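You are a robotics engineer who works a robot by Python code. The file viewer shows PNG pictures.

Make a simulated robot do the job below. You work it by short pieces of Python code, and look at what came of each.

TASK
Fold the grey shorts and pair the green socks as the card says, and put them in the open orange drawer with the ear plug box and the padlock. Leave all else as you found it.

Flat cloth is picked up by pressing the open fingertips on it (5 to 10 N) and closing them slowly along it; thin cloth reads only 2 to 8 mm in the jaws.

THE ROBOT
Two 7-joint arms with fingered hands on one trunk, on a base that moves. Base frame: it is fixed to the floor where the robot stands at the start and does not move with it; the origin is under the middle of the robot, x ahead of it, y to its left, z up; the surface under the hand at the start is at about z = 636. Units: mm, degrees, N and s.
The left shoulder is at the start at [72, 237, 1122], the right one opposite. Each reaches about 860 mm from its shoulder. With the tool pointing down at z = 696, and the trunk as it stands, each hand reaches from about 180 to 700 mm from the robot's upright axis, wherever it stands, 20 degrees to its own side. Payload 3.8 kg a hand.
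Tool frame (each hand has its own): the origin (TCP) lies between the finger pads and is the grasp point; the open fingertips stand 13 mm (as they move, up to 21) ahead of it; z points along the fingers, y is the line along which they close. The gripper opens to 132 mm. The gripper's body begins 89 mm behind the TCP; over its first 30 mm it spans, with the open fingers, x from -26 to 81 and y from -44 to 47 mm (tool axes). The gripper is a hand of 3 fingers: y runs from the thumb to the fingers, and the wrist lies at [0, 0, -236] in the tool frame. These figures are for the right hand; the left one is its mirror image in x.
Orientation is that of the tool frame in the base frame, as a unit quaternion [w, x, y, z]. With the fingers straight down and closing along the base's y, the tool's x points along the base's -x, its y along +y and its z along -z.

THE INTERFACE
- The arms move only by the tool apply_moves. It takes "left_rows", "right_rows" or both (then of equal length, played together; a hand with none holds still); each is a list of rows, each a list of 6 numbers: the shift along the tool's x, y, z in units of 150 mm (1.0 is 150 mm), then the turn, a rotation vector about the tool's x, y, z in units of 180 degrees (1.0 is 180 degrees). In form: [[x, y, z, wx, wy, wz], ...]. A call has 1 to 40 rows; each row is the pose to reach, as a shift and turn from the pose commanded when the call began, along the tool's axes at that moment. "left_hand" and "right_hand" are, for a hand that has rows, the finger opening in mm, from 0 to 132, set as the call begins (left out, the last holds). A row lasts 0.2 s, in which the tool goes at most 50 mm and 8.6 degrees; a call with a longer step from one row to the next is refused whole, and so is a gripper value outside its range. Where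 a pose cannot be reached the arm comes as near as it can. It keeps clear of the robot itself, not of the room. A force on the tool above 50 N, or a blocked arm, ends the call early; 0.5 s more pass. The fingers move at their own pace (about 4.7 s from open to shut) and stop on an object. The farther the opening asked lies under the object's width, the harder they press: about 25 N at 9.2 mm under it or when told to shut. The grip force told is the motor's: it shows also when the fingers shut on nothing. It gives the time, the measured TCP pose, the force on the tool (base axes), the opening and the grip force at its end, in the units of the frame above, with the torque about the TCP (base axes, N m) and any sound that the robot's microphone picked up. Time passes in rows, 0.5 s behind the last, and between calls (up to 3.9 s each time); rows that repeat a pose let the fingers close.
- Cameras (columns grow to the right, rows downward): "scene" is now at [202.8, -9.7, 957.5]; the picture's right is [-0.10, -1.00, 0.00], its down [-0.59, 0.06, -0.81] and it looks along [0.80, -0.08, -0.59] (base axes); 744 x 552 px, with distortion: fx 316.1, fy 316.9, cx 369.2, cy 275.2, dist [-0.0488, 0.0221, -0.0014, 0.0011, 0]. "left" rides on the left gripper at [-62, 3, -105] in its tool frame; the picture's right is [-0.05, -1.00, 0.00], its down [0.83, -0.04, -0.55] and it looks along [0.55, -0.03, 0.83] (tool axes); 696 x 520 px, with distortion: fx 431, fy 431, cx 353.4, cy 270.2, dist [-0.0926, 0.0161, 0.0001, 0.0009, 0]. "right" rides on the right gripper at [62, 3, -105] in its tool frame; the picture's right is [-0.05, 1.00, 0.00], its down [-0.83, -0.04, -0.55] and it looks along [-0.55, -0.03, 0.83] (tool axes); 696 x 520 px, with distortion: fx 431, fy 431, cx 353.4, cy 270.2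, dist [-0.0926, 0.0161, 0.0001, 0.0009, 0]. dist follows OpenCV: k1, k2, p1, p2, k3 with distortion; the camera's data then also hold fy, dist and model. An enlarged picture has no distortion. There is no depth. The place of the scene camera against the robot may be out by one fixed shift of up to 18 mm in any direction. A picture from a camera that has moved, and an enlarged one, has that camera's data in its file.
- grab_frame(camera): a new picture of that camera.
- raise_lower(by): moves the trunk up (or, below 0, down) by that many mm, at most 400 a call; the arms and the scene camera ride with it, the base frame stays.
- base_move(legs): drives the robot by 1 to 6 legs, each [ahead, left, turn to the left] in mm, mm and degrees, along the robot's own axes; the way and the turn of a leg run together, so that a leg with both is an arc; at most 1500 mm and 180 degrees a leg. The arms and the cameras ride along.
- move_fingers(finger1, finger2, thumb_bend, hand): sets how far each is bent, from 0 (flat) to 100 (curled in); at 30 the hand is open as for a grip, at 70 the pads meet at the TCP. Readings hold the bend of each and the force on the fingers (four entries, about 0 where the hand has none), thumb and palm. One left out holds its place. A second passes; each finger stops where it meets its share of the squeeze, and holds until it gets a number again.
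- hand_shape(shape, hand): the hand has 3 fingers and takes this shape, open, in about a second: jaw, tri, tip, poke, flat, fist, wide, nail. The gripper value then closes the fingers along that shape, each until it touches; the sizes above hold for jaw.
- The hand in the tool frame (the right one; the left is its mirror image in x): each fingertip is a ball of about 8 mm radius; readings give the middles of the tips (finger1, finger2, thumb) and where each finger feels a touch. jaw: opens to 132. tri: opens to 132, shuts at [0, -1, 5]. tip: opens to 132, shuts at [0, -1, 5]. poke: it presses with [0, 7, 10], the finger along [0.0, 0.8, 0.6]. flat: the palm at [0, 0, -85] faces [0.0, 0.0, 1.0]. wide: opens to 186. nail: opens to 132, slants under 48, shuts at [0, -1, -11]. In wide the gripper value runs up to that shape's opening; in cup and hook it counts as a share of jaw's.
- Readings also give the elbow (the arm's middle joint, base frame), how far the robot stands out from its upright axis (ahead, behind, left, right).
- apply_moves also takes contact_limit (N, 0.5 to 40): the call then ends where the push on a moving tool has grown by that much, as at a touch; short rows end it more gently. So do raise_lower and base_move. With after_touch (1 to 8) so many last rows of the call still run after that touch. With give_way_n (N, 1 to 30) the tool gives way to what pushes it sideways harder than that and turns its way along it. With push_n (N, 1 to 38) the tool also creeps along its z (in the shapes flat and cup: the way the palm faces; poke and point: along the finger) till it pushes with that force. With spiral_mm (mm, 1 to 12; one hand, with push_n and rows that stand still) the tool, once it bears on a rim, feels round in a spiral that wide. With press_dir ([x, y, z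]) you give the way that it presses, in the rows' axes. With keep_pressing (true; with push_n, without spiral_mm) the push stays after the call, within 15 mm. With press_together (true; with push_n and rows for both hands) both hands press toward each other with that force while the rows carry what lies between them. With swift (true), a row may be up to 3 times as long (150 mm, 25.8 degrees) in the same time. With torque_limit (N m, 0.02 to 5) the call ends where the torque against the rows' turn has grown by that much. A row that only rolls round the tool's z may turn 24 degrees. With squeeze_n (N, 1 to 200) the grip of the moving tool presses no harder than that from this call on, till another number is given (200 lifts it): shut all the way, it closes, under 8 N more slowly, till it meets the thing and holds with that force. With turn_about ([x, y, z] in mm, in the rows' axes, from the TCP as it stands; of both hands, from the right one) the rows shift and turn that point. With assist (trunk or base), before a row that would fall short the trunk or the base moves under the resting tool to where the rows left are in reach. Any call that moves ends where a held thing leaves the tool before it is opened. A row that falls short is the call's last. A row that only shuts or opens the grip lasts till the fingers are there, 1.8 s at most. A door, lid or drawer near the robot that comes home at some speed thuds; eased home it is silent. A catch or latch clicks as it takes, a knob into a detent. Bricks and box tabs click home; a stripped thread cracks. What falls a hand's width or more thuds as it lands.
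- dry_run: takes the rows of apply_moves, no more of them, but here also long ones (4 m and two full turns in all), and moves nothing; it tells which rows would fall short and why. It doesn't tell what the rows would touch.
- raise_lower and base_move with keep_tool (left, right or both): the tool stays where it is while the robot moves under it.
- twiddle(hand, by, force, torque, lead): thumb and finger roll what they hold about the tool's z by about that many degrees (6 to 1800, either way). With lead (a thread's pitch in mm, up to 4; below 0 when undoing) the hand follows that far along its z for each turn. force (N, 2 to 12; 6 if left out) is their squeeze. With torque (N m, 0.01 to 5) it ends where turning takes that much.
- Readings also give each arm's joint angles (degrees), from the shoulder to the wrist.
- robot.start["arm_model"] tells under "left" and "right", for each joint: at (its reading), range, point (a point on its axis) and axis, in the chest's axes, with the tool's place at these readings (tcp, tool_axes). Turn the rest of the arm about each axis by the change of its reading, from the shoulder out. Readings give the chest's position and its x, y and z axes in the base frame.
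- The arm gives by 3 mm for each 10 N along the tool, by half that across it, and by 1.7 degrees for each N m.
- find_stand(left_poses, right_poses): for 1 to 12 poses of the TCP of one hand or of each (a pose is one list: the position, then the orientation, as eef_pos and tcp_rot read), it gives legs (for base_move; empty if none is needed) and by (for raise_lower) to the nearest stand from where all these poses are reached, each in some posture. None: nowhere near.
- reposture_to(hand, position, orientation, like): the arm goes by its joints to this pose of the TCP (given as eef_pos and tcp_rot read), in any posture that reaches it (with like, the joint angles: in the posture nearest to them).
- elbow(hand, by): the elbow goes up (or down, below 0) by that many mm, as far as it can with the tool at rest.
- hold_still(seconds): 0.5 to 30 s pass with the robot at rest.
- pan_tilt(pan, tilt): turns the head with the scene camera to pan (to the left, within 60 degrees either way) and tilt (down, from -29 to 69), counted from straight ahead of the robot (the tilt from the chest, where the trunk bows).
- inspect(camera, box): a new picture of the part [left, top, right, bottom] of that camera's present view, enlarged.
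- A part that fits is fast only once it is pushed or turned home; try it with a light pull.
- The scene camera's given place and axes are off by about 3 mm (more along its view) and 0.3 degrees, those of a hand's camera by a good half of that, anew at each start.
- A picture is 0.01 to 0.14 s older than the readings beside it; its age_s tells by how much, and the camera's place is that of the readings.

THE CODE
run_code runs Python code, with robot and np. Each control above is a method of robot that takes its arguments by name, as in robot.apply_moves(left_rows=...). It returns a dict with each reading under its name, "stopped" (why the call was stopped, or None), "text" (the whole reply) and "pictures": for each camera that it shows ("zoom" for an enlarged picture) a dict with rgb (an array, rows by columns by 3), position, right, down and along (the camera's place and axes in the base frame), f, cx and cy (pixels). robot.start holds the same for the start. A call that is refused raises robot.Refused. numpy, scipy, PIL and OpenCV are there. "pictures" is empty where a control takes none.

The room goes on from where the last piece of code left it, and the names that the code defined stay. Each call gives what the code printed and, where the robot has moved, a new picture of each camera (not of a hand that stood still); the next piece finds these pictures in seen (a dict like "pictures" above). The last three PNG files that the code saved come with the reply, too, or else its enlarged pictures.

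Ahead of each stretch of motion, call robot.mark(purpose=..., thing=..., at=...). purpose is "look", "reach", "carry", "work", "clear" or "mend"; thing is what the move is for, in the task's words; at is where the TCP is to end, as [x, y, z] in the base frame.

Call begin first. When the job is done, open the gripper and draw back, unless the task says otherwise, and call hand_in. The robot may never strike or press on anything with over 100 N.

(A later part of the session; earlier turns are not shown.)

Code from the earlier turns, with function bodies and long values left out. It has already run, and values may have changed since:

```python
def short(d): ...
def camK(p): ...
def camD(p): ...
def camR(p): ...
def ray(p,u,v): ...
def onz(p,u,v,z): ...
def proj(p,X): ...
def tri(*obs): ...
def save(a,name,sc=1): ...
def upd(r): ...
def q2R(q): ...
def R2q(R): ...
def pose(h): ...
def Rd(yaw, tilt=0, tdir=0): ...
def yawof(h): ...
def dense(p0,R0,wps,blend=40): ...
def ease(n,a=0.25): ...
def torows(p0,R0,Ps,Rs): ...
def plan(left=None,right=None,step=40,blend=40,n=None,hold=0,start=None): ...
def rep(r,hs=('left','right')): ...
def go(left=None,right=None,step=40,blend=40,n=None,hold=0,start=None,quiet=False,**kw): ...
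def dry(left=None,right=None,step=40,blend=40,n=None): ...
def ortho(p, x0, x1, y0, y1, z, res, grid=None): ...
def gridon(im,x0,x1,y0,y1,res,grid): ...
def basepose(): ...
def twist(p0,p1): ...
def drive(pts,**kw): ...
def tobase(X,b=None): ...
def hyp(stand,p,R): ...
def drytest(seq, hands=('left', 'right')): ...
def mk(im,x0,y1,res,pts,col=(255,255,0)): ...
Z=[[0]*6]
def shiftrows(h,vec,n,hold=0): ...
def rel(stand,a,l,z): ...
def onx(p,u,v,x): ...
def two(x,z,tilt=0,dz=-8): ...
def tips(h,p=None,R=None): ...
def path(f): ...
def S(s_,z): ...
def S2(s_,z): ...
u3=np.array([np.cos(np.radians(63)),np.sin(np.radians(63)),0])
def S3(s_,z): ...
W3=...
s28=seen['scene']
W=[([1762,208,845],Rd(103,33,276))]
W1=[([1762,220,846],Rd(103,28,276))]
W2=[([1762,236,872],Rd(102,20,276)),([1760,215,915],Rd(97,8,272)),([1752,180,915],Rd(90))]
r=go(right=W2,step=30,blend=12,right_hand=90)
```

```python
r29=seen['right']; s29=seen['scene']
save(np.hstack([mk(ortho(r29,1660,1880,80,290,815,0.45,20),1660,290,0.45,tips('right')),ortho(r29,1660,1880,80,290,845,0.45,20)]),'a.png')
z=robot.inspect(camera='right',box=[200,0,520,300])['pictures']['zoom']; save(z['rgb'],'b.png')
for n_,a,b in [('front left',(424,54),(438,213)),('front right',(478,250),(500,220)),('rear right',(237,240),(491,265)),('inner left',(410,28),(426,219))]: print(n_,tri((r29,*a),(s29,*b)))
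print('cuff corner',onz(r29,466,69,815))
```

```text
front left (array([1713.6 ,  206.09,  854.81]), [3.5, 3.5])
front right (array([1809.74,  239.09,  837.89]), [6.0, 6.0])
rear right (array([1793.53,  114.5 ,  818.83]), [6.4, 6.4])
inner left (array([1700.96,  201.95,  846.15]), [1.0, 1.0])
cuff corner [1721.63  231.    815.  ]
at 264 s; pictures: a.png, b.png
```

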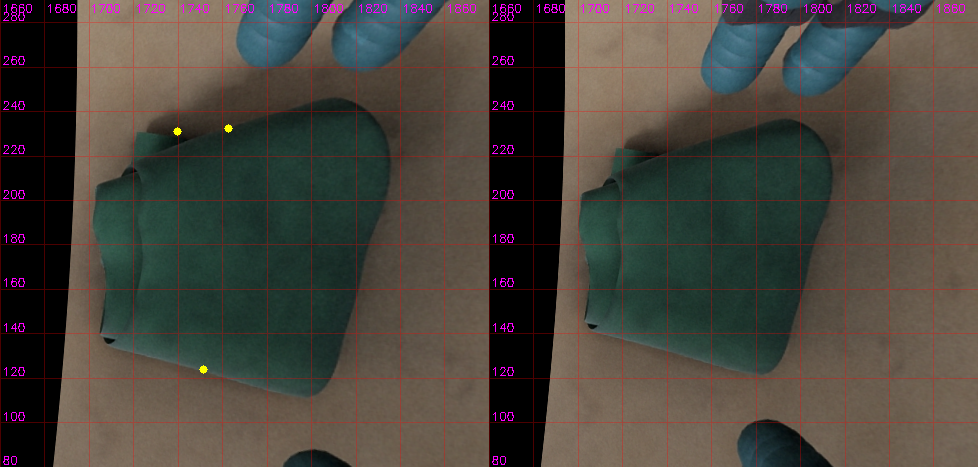

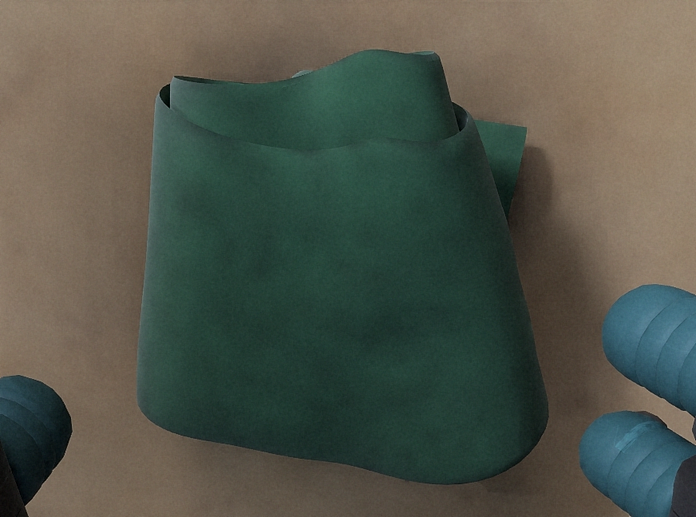

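```python
robot.mark(purpose='reach',thing='green socks',at=[1757,180,820])
r=go(right=[([1757,180,885],Rd(88)),([1757,180,826],Rd(88))],n=9,blend=5,right_hand=124,quiet=True)
r=upd(robot.apply_moves(right_rows=Z*4,push_n=3)); rep(r,['right']); print(tips('right'))
```

```text
t 267.7 stopped None
right [1757.4, 180.9, 820.8] yaw 88.1 F [0.0, -0.2, 0.0] w 123.8 gf 0.0 ff [0.0, 0.0, 0.0, 0.1, 0.0, 0.1] 
   tips [[12.3, 70.1, 5.1], [-11.7, 69.8, 4.9], [0.1, -70.9, 3.6]] J [79.4, 85.7, -69.8, 95.8, -87.8, 74.6, -105.3] elb [2021.0, 65.9, 1137.1]
  > right joints allow a turn about the tool's z of: [270.0, -60.0]
  > stops so far: 1
[[1747.52  251.39  815.77]
 [1771.49  250.27  816.12]
 [1754.91  110.05  817.05]]
at 268 s; pictures: scene, right
```

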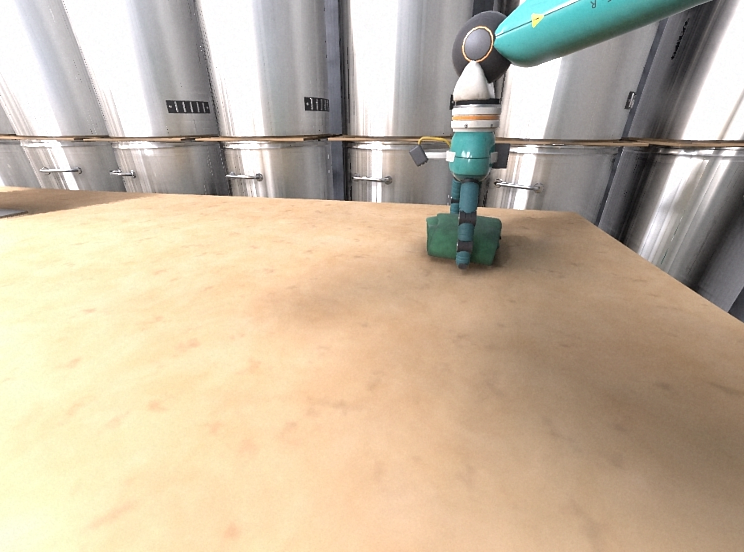

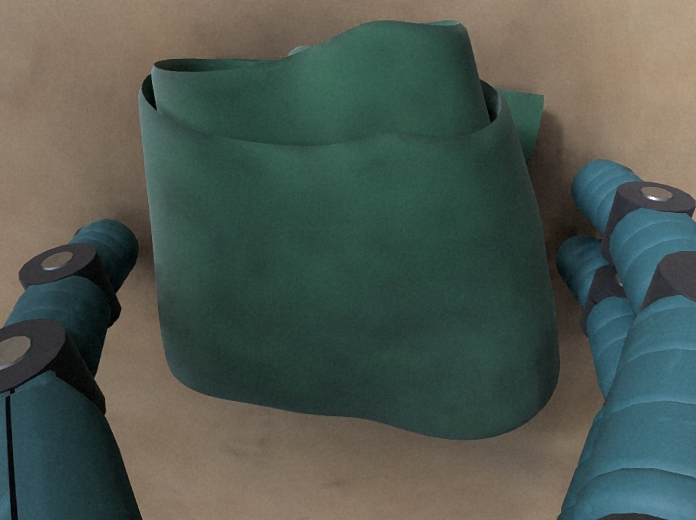

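```python
r=upd(robot.apply_moves(right_rows=Z*3,push_n=4)); rep(r,['right'])
r=upd(robot.apply_moves(right_rows=Z*16,right_hand=36,push_n=4,squeeze_n=12)); rep(r,['right']); print(tips('right'))
z=robot.inspect(camera='scene',box=[400,185,540,290])
```

```text
t 268.8 stopped None
right [1757.3, 180.1, 816.7] yaw 88.1 F [-0.1, 0.2, 2.1] w 124.0 gf 0.0 ff [1.2, 0.3, 0.1, 0.0, 0.4, 0.1] 
   tips [[12.3, 70.1, 5.1], [-11.7, 69.8, 4.9], [0.1, -70.9, 3.6]] J [78.9, 85.5, -69.9, 95.9, -88.3, 74.0, -105.0] elb [2020.1, 67.1, 1135.1]
  > right joints allow a turn about the tool's z of: [270.0, -60.0]
  > stops so far: 1
t 273.8 stopped None
right [1757.8, 180.5, 818.1] yaw 87.9 F [0.4, -0.7, 4.9] w 26.5 gf 0.4 ff [1.4, 1.2, 0.0, 0.0, 1.3, 0.0] 
   tips [[11.6, 17.2, 5.1], [-12.0, 16.9, 5.1], [0.4, -25.3, 4.4]] J [78.9, 85.5, -69.7, 95.7, -87.8, 74.4, -105.4] elb [2021.0, 67.0, 1134.9]
  > right joints allow a turn about the tool's z of: [270.0, -60.0]
  > stops so far: 1
[[1746.86  198.1   812.9 ]
 [1770.43  196.95  813.04]
 [1756.52  155.22  813.75]]
at 274 s; pictures: scene, right, 241_zoom.png
```

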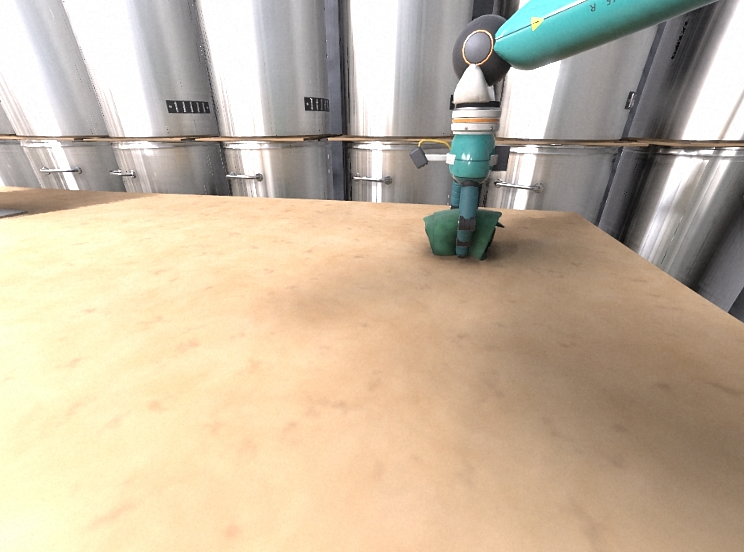

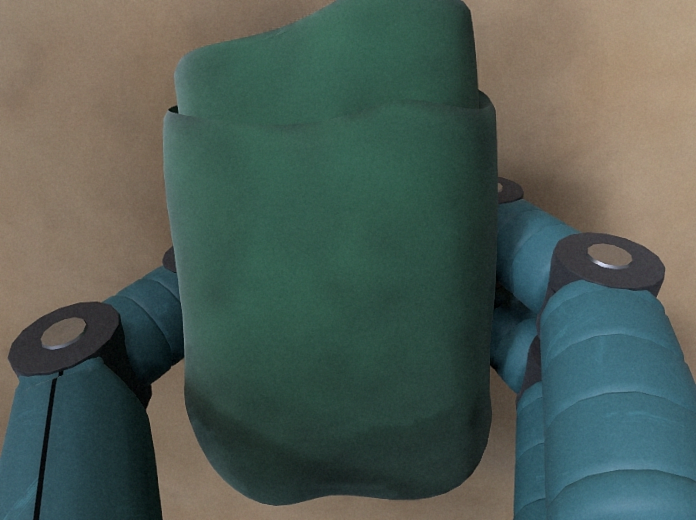

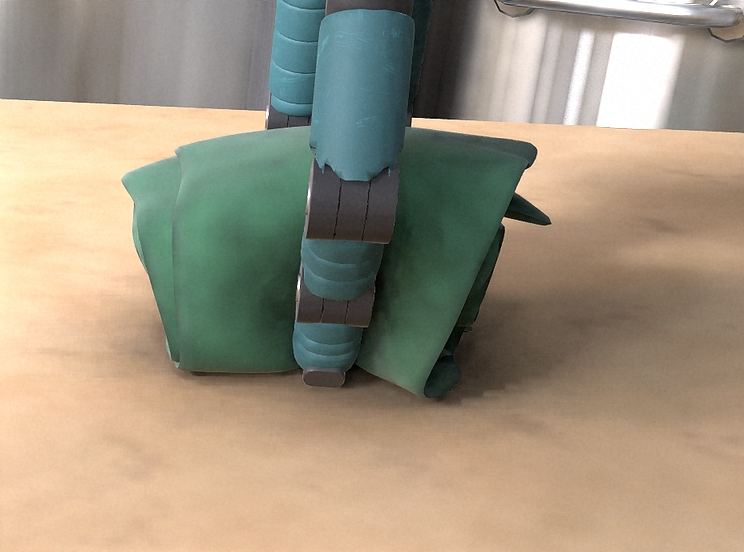

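```python
r=upd(robot.apply_moves(right_rows=Z*5,right_hand=4,push_n=3,squeeze_n=10)); rep(r,['right'])
robot.mark(purpose='carry',thing='green socks',at=[590,-440,660])
r=go(right=[([1757,178,870],),([1720,110,925],Rd(96))],step=26,blend=15)
z=robot.inspect(camera='scene',box=[360,110,540,245])
```

```text
t 275.3 stopped None
right [1757.9, 180.7, 817.6] yaw 87.9 F [0.1, 0.7, 4.6] w 17.7 gf 10.1 ff [0.4, 2.5, 0.0, 0.0, 0.1, 0.0] 
   tips [[11.9, 11.0, 3.9], [-11.3, 11.0, 5.8], [0.3, -19.6, 2.6]] J [78.8, 85.5, -69.7, 95.7, -87.9, 74.3, -105.4] elb [2021.0, 67.0, 1134.9]
  > right joints allow a turn about the tool's z of: [270.0, -60.0]
  > stops so far: 1
t 277.3 stopped None
right [1719.9, 110.3, 924.6] yaw 95.7 F [0.1, -0.3, -0.2] w 16.4 gf 10.0 ff [0.0, 0.1, 0.0, 0.0, 0.0, 0.0] 
   tips [[11.9, 11.0, 3.9], [-11.3, 11.0, 5.8], [0.3, -19.6, 2.6]] J [88.6, 87.6, -62.7, 109.5, -82.8, 87.5, -98.7] elb [2017.0, 65.0, 1169.0]
  > right joints allow a turn about the tool's z of: [270.0, -70.0]
  > stops so far: 1
at 278 s; pictures: scene, right, 245_zoom.png
```

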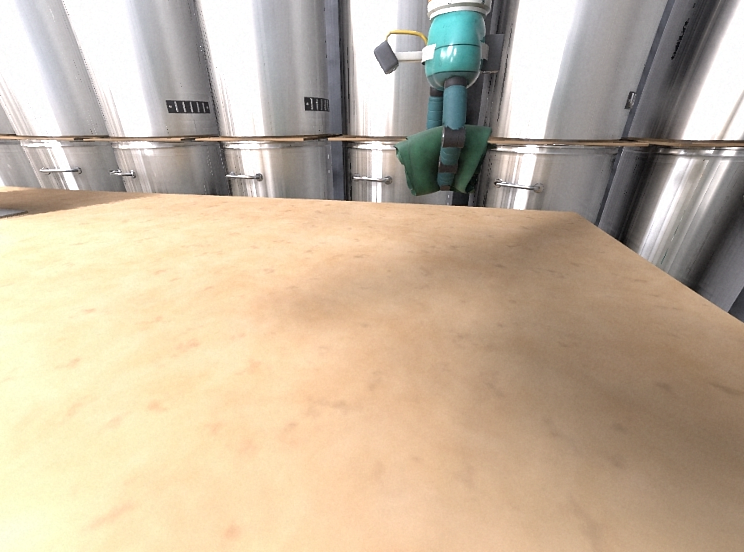

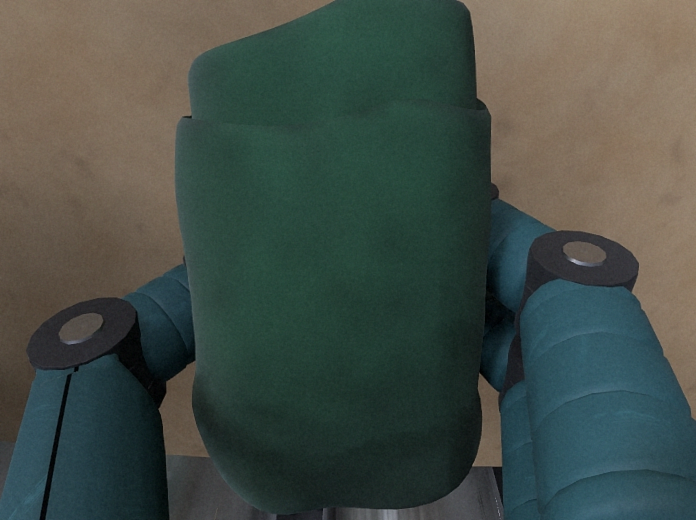

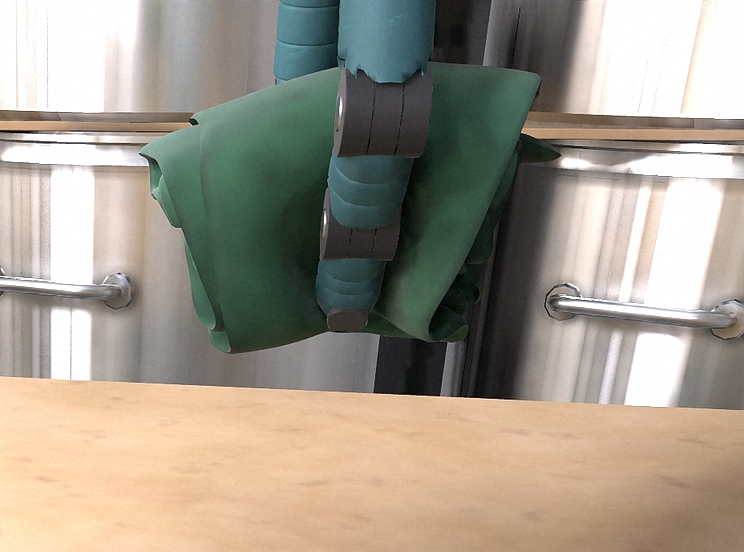

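```python
st=(1235,-525,186)
drytest([(st,None,([640,-400,900],Rd(95,5,180))),(st,None,([595,-440,760],Rd(90,8,180))),(st,None,([595,-440,655],Rd(90,8,180)))],hands=('right',))
r=drive([(1540,-545,158),st])
r=upd(robot.pan_tilt(pan=-12,tilt=38))
```

```text
every row is in reach
--
legs [[161.9 222.9  24.5]
 [307.9  22.9  28. ]]
base [1244.8, -524.7, -174.4] out [550.0, 280.0, 490.0, 590.0]
t 302.0 stopped None
left [803.3, -726.7, 980.2] yaw -85.6 F [0.1, -0.4, -0.1] w 48.1 gf 0.0 ff [0.0, 0.1, 0.1, 0.0, 0.0, 0.1] 
   tips [[-12.2, 32.0, 5.1], [12.2, 31.9, 5.1], [-0.2, -33.4, 3.7]] J [105.9, 65.4, -65.6, 110.3, -79.0, 95.8, -21.2] elb [956.9, -981.0, 1180.9]
right [748.1, -241.5, 923.7] yaw 147.9 F [0.1, -0.1, -0.1] w 15.9 gf 9.8 ff [0.0, 0.1, 0.0, 0.0, 0.0, 0.0] 
   tips [[11.9, 9.7, 4.4], [-11.7, 10.6, 4.9], [-0.5, -17.9, 3.3]] J [88.5, 87.6, -62.7, 109.3, -82.7, 87.5, -98.8] elb [966.0, -35.2, 1168.0]
  > stops so far: 1
at 303 s; pictures: scene, right, left
```

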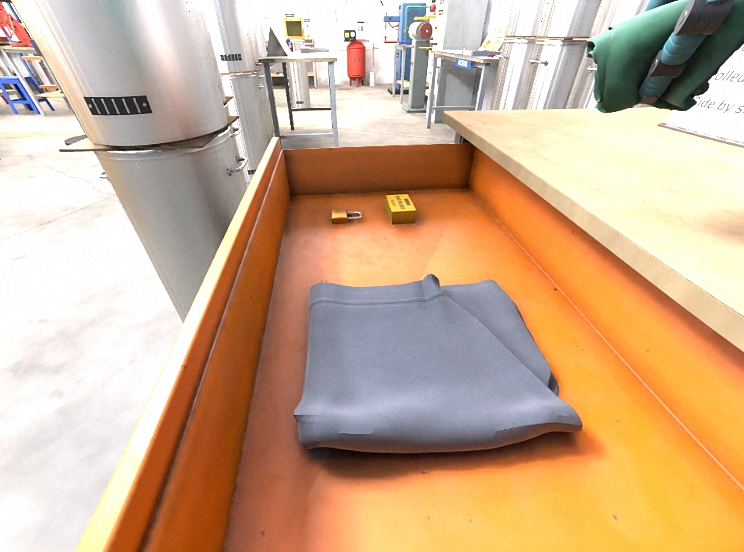

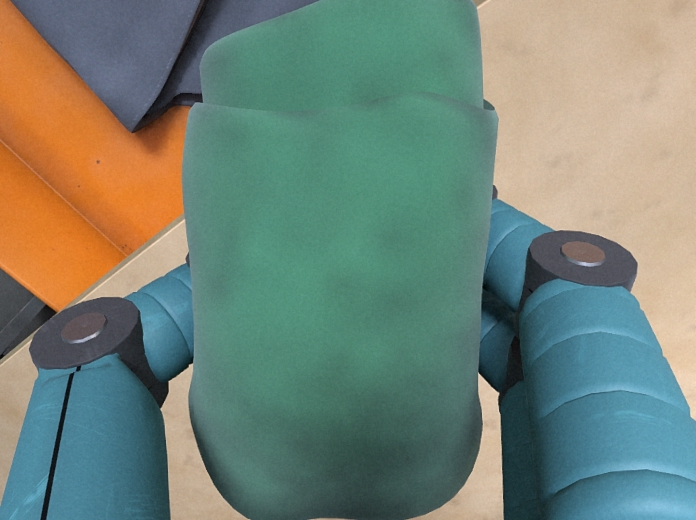

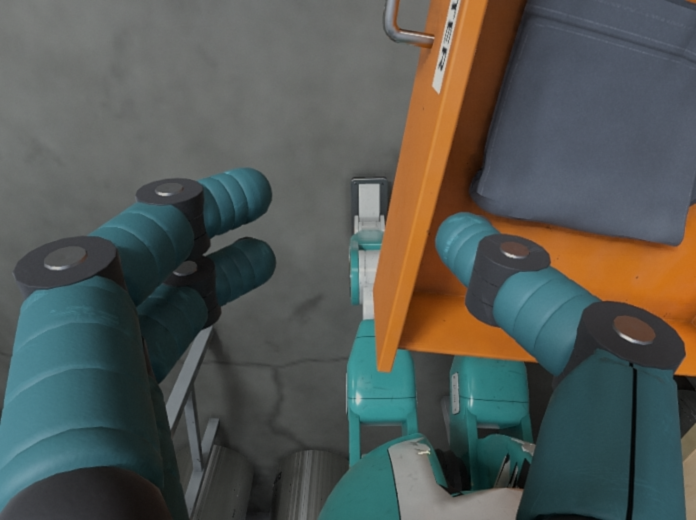

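```python
s30=seen['scene']; print(onz(s30,400,223,640),onz(s30,460,284,650),onz(s30,370,287,655))
robot.mark(purpose='carry',thing='green socks',at=[590,-440,657])
W=[([640,-400,905],Rd(102,4,180)),([592,-440,800],Rd(90,7,180)),([590,-440,678],Rd(90,7,180))]
dry(right=W+[([590,-440,650],)])
r=go(right=W,step=38,blend=40,quiet=True)
r=go(right=[([590,-440,650],)],step=7,contact_limit=2.5)
z=robot.inspect(camera='scene',box=[310,160,490,295])
```

```text
[ 470.19 -392.95  640.  ] [ 688.1  -342.27  650.  ] [ 684.9 -481.2  655. ]
every row is in reach
right fingertips at the last pose, as now bent (base frame): [[577.0, -430.0, 648.0], [601.0, -429.0, 645.0], [589.0, -458.0, 647.0]]
t 309.3 stopped stopped in row 5 (right hand): the force on the tool changed by as much as was asked; the commanded pose now lies on the row's line, as far along as the tool got
right [590.6, -440.2, 655.0] yaw 90.0 F [0.1, 0.0, 1.1] w 14.6 gf 10.0 ff [0.1, 0.1, 0.0, 0.1, 0.0, 0.1] 
   tips [[11.9, 10.1, 6.0], [-11.6, 10.1, 4.9], [-0.6, -16.5, 3.6]] J [84.6, 27.7, -73.8, 42.7, -106.4, 64.1, -49.2] elb [853.9, -288.9, 998.1]
  > right joints allow a turn about the tool's z of: [230.0, -120.0]
  > stops so far: 1
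  > stopped in row 5 (right hand): the force on the tool changed by as much as was asked; the commanded pose now lies on the row's line, as far along as the tool got
at 310 s; pictures: scene, right, 254_zoom.png
```

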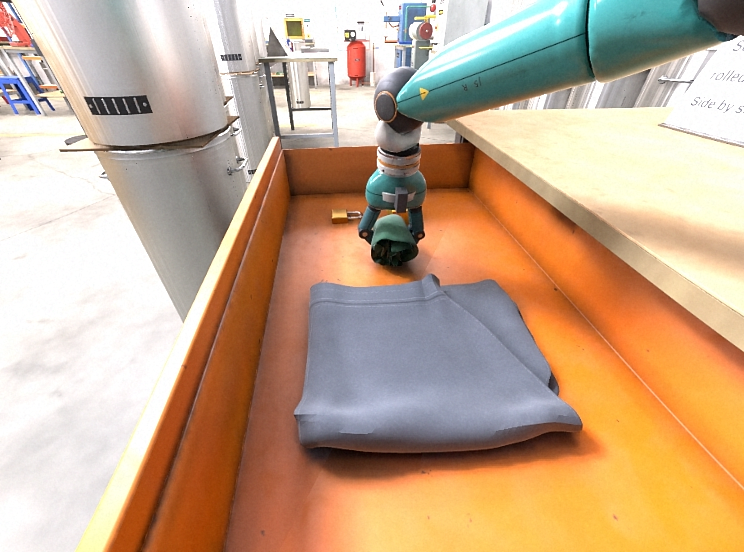

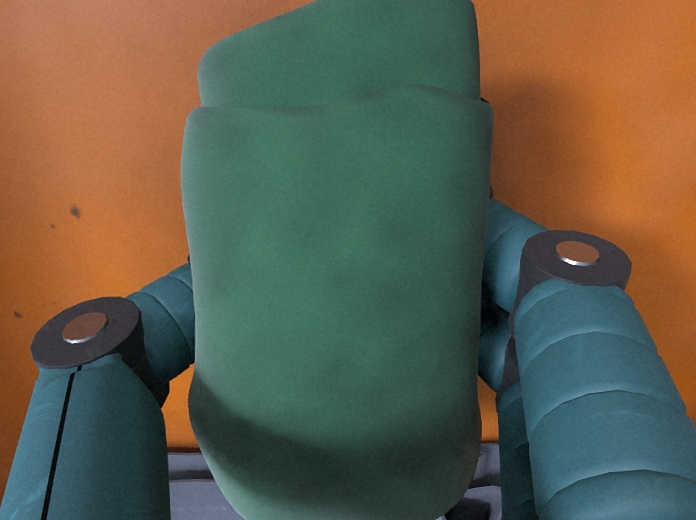

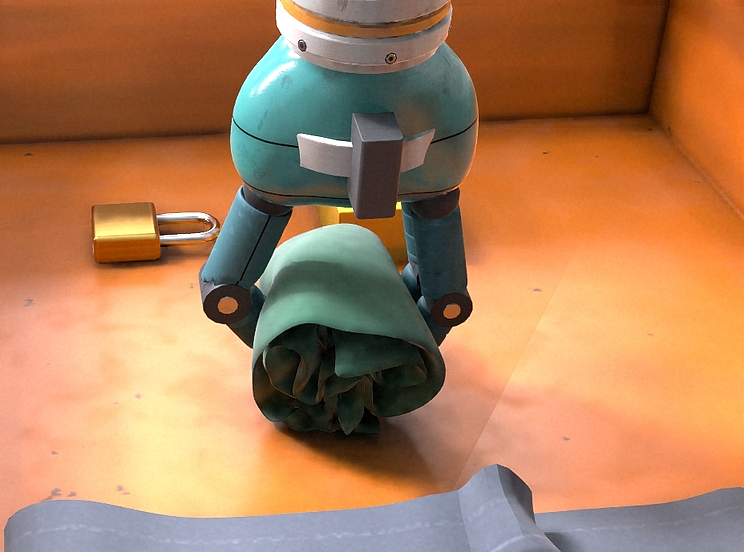

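```python
robot.mark(purpose='clear',thing='green socks',at=[640,-420,900])
r=go(right=[([590.5,-422,657.5],)],n=7,hold=1,right_hand=62,quiet=True)
r=upd(robot.apply_moves(right_rows=shiftrows('right',[0,-6,1],6,3),right_hand=116)); rep(r,['right'])
z=robot.inspect(camera='scene',box=[310,160,490,295])
```

```text
t 314.3 stopped None
right [589.9, -428.6, 658.2] yaw 89.9 F [0.1, 0.1, 0.2] w 116.5 gf 0.0 ff [0.1, 0.0, 0.0, 0.0, 0.1, 0.0] 
   tips [[11.9, 65.7, 4.8], [-12.2, 66.1, 5.1], [0.2, -66.2, 4.4]] J [84.2, 29.9, -73.7, 44.9, -106.2, 64.3, -49.1] elb [853.0, -276.9, 999.9]
  > right joints allow a turn about the tool's z of: [230.0, -120.0]
  > stops so far: 1
at 314 s; pictures: scene, right, 258_zoom.png
```

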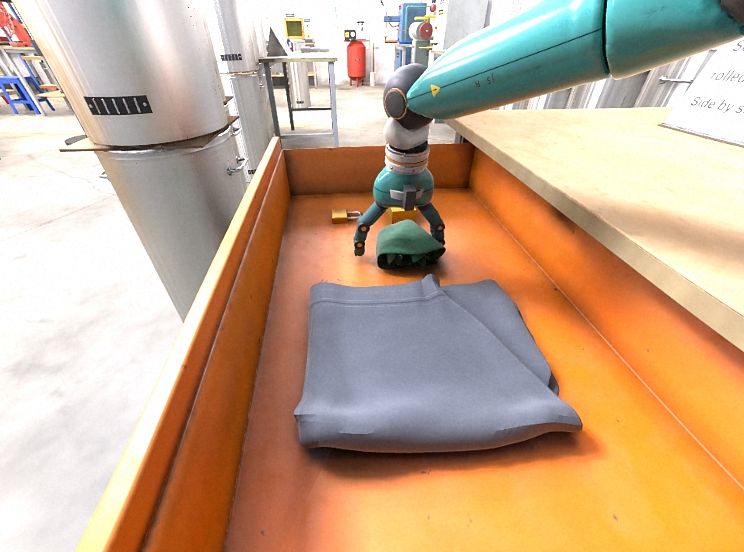

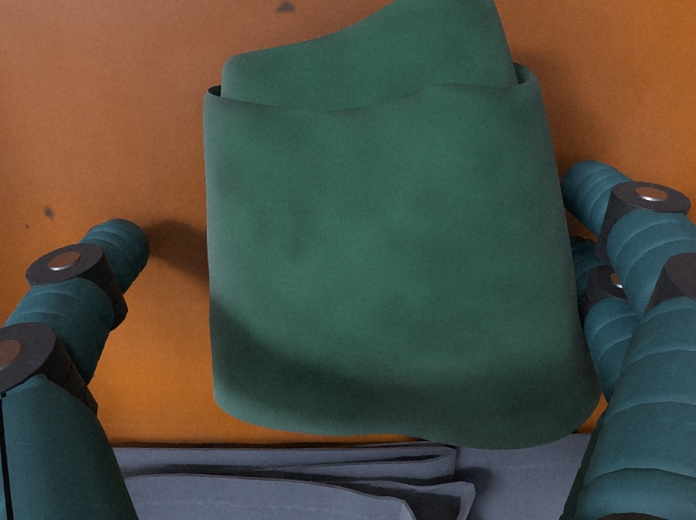

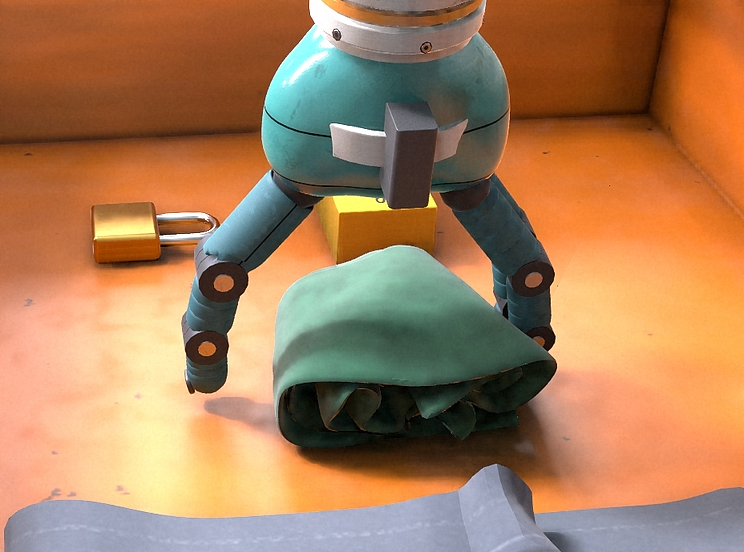

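```python
r=go(right=[([590,-415,662],),([592,-414,720],),([600,-414,790],)],step=24,blend=5,right_hand=126)
z=robot.inspect(camera='right',box=[130,150,600,480])
```

```text
t 316.4 stopped None
right [600.0, -413.5, 790.0] yaw 90.0 F [0.0, 0.0, 0.1] w 125.6 gf 0.1 ff [0.1, 0.0, 0.1, 0.0, 0.0, 0.0] 
   tips [[11.5, 71.1, 5.3], [-11.4, 71.8, 4.9], [0.1, -72.7, 3.7]] J [91.3, 45.3, -71.0, 69.5, -102.9, 77.1, -39.8] elb [844.9, -208.9, 1070.0]
  > right joints allow a turn about the tool's z of: [240.0, -130.0]
  > stops so far: 1
at 316 s; pictures: scene, right, 261_zoom.png
```

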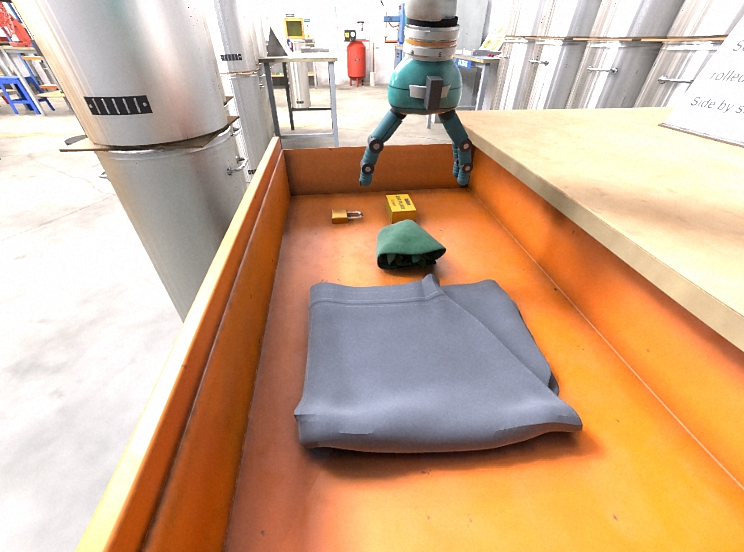

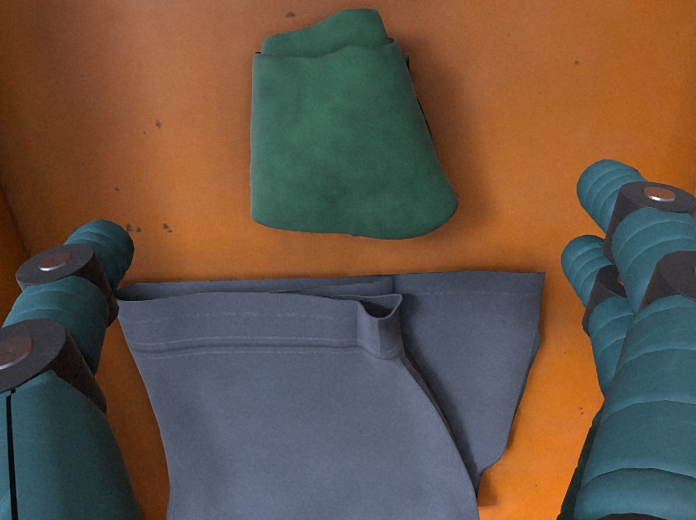

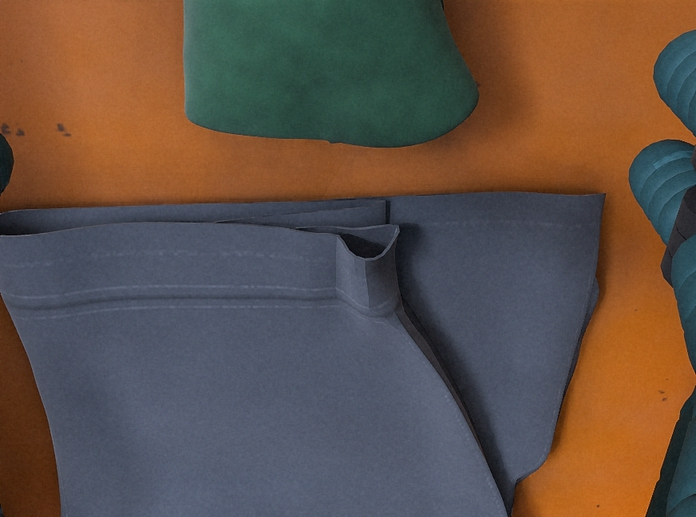

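```python
s31=seen['scene']; r31=seen['right']; l31=robot.grab_frame(camera='left')['pictures']['left']
zs=robot.inspect(camera='scene',box=[280,250,600,480])['pictures']['zoom']
zl=robot.inspect(camera='left',box=[450,0,696,280])['pictures']['zoom']
save(zs['rgb'],'b.png'); save(zl['rgb'],'c.png')
save(np.hstack([ortho(r31,480,960,-640,-240,665,0.8,50),ortho(s31,480,960,-640,-240,665,0.8,50)]),'a.png')
print('hem corner',tri((r31,545,272),(s31,492,280)),'waist left',tri((r31,117,297),(s31,311,286)),'waist kink',tri((r31,380,317),(s31,429,274)))
print('sock right',tri((r31,457,203),(s31,446,250)),'sock left',tri((r31,254,220),(s31,377,255)),'sock far',tri((r31,370,10),(s31,408,219)))
```

```text
hem corner (array([ 685.52, -290.69,  650.37]), [1.2, 1.2]) waist left (array([ 682.36, -570.52,  665.44]), [3.5, 3.5]) waist kink (array([ 696.14, -400.32,  680.57]), [3.1, 3.1])
sock right (array([ 628.83, -354.14,  673.33]), [4.4, 4.4]) sock left (array([ 631.61, -467.73,  676.35]), [4.0, 4.0]) sock far (array([ 532.84, -398.3 ,  682.95]), [5.3, 5.3])
at 316 s; pictures: b.png, c.png, a.png
```

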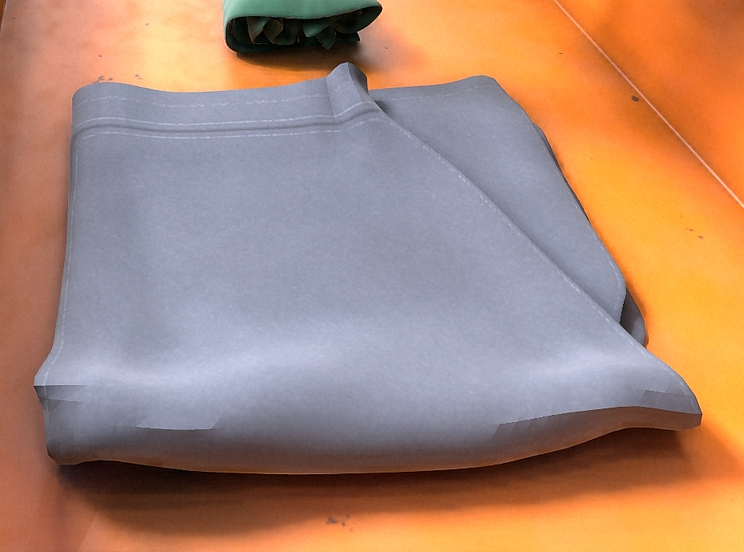

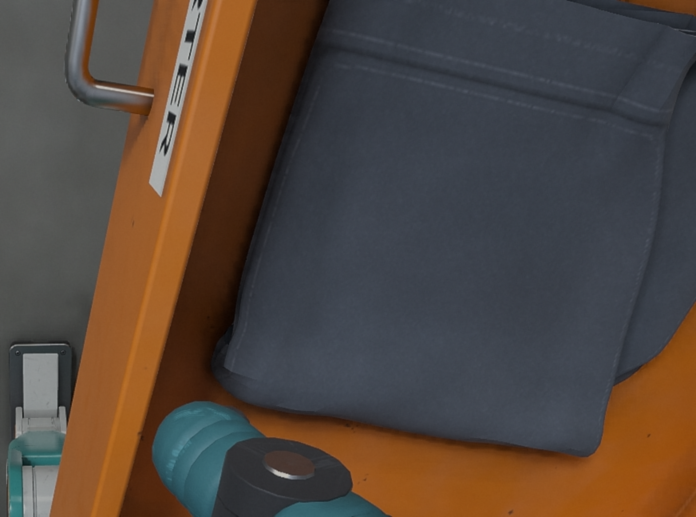

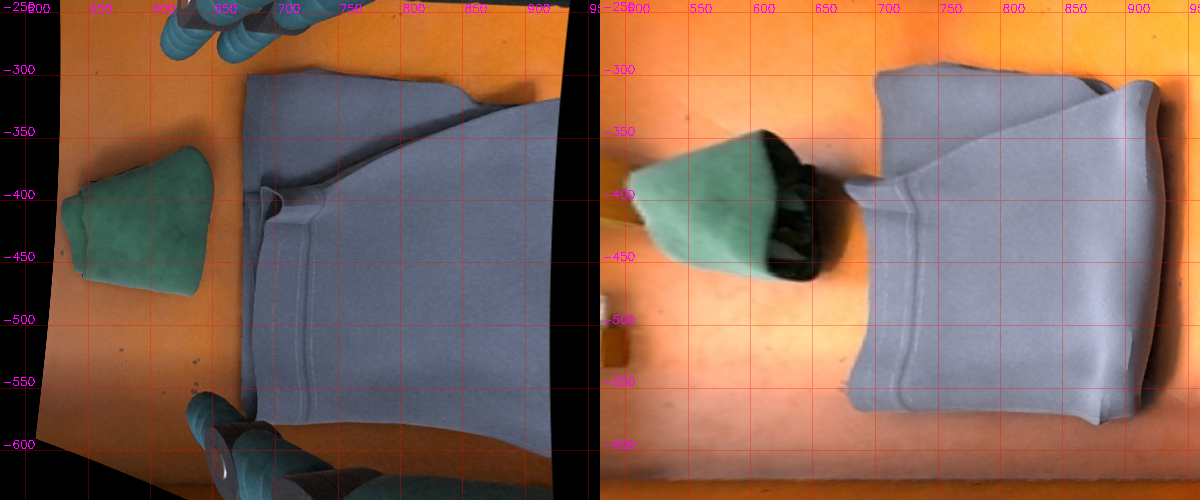

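```python
print(tri((zs,35,386),(zl,226,369)),tri((zs,700,418),(zl,597,450)))
# height profile of the fold: left silhouette seen by the right camera against the side plane y=-574
def ony(p,u,v,y):
    o,d=ray(p,u,v); return o+d*(y-o[1])/d[1]
for uv in [(120,305),(135,360),(150,420),(165,470),(170,500),(168,518)]: print(ony(r31,*uv,-574))
```

```text
(array([ 896.32, -580.14,  687.99]), [7.0, 7.0]) (array([ 929.89, -318.13,  673.2 ]), [3.9, 3.9])
[ 688.13 -574.    665.95]
[ 730.26 -574.    670.2 ]
[ 779.72 -574.    677.87]
[ 828.37 -574.    683.05]
[ 854.13 -574.    691.28]
[ 862.06 -574.    701.72]
at 316 s; pictures: none, as the robot has not moved
```

```python
robot.mark(purpose='clear',thing='orange drawer',at=[790,-350,1010])
r=go(right=[([640,-405,900],),([790,-350,1010],Rd(92))],step=44,blend=40,right_hand=132)
z=robot.inspect(camera='scene',box=[290,170,500,310])
```

```text
t 318.7 stopped None
right [788.9, -351.1, 1010.8] yaw 92.2 F [0.1, -0.1, 0.3] w 130.8 gf 0.0 ff [0.0, 0.1, 0.0, 0.1, 0.0, 0.0] 
   tips [[12.1, 74.5, 4.9], [-12.2, 73.7, 4.2], [0.1, -75.2, 4.4]] J [101.1, 75.2, -56.3, 114.7, -75.6, 101.4, -21.3] elb [911.0, -87.1, 1183.2]
  > right joints allow a turn about the tool's z of: [190.0, -150.0]
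  > stops so far: 1
at 319 s; pictures: scene, right, 267_zoom.png
```

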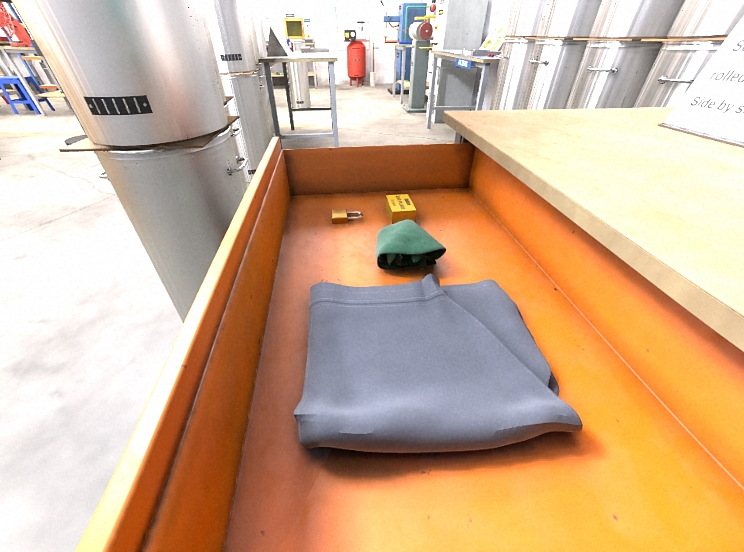

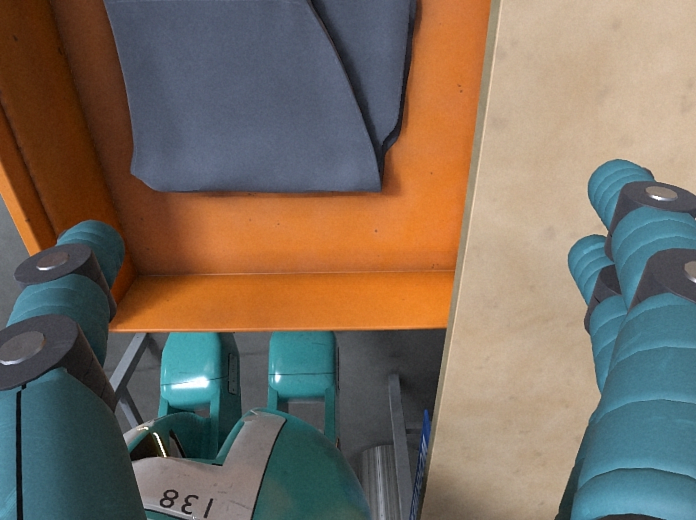

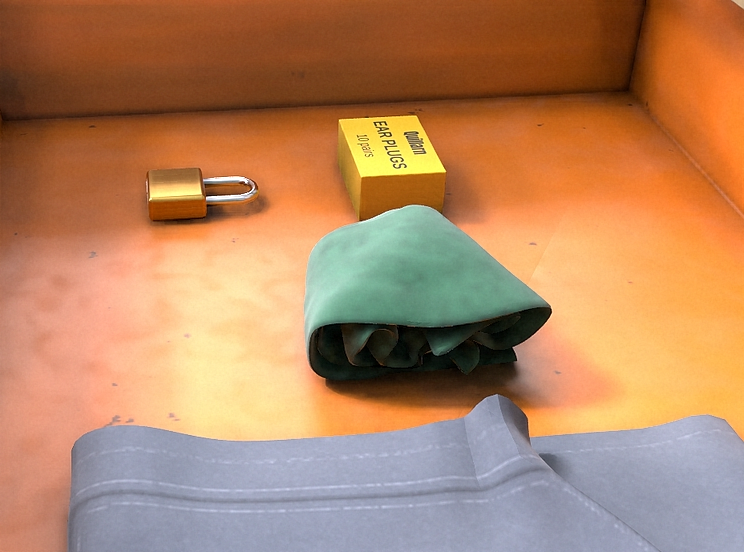

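Request:
hand_in()

```text
Handed in.
```

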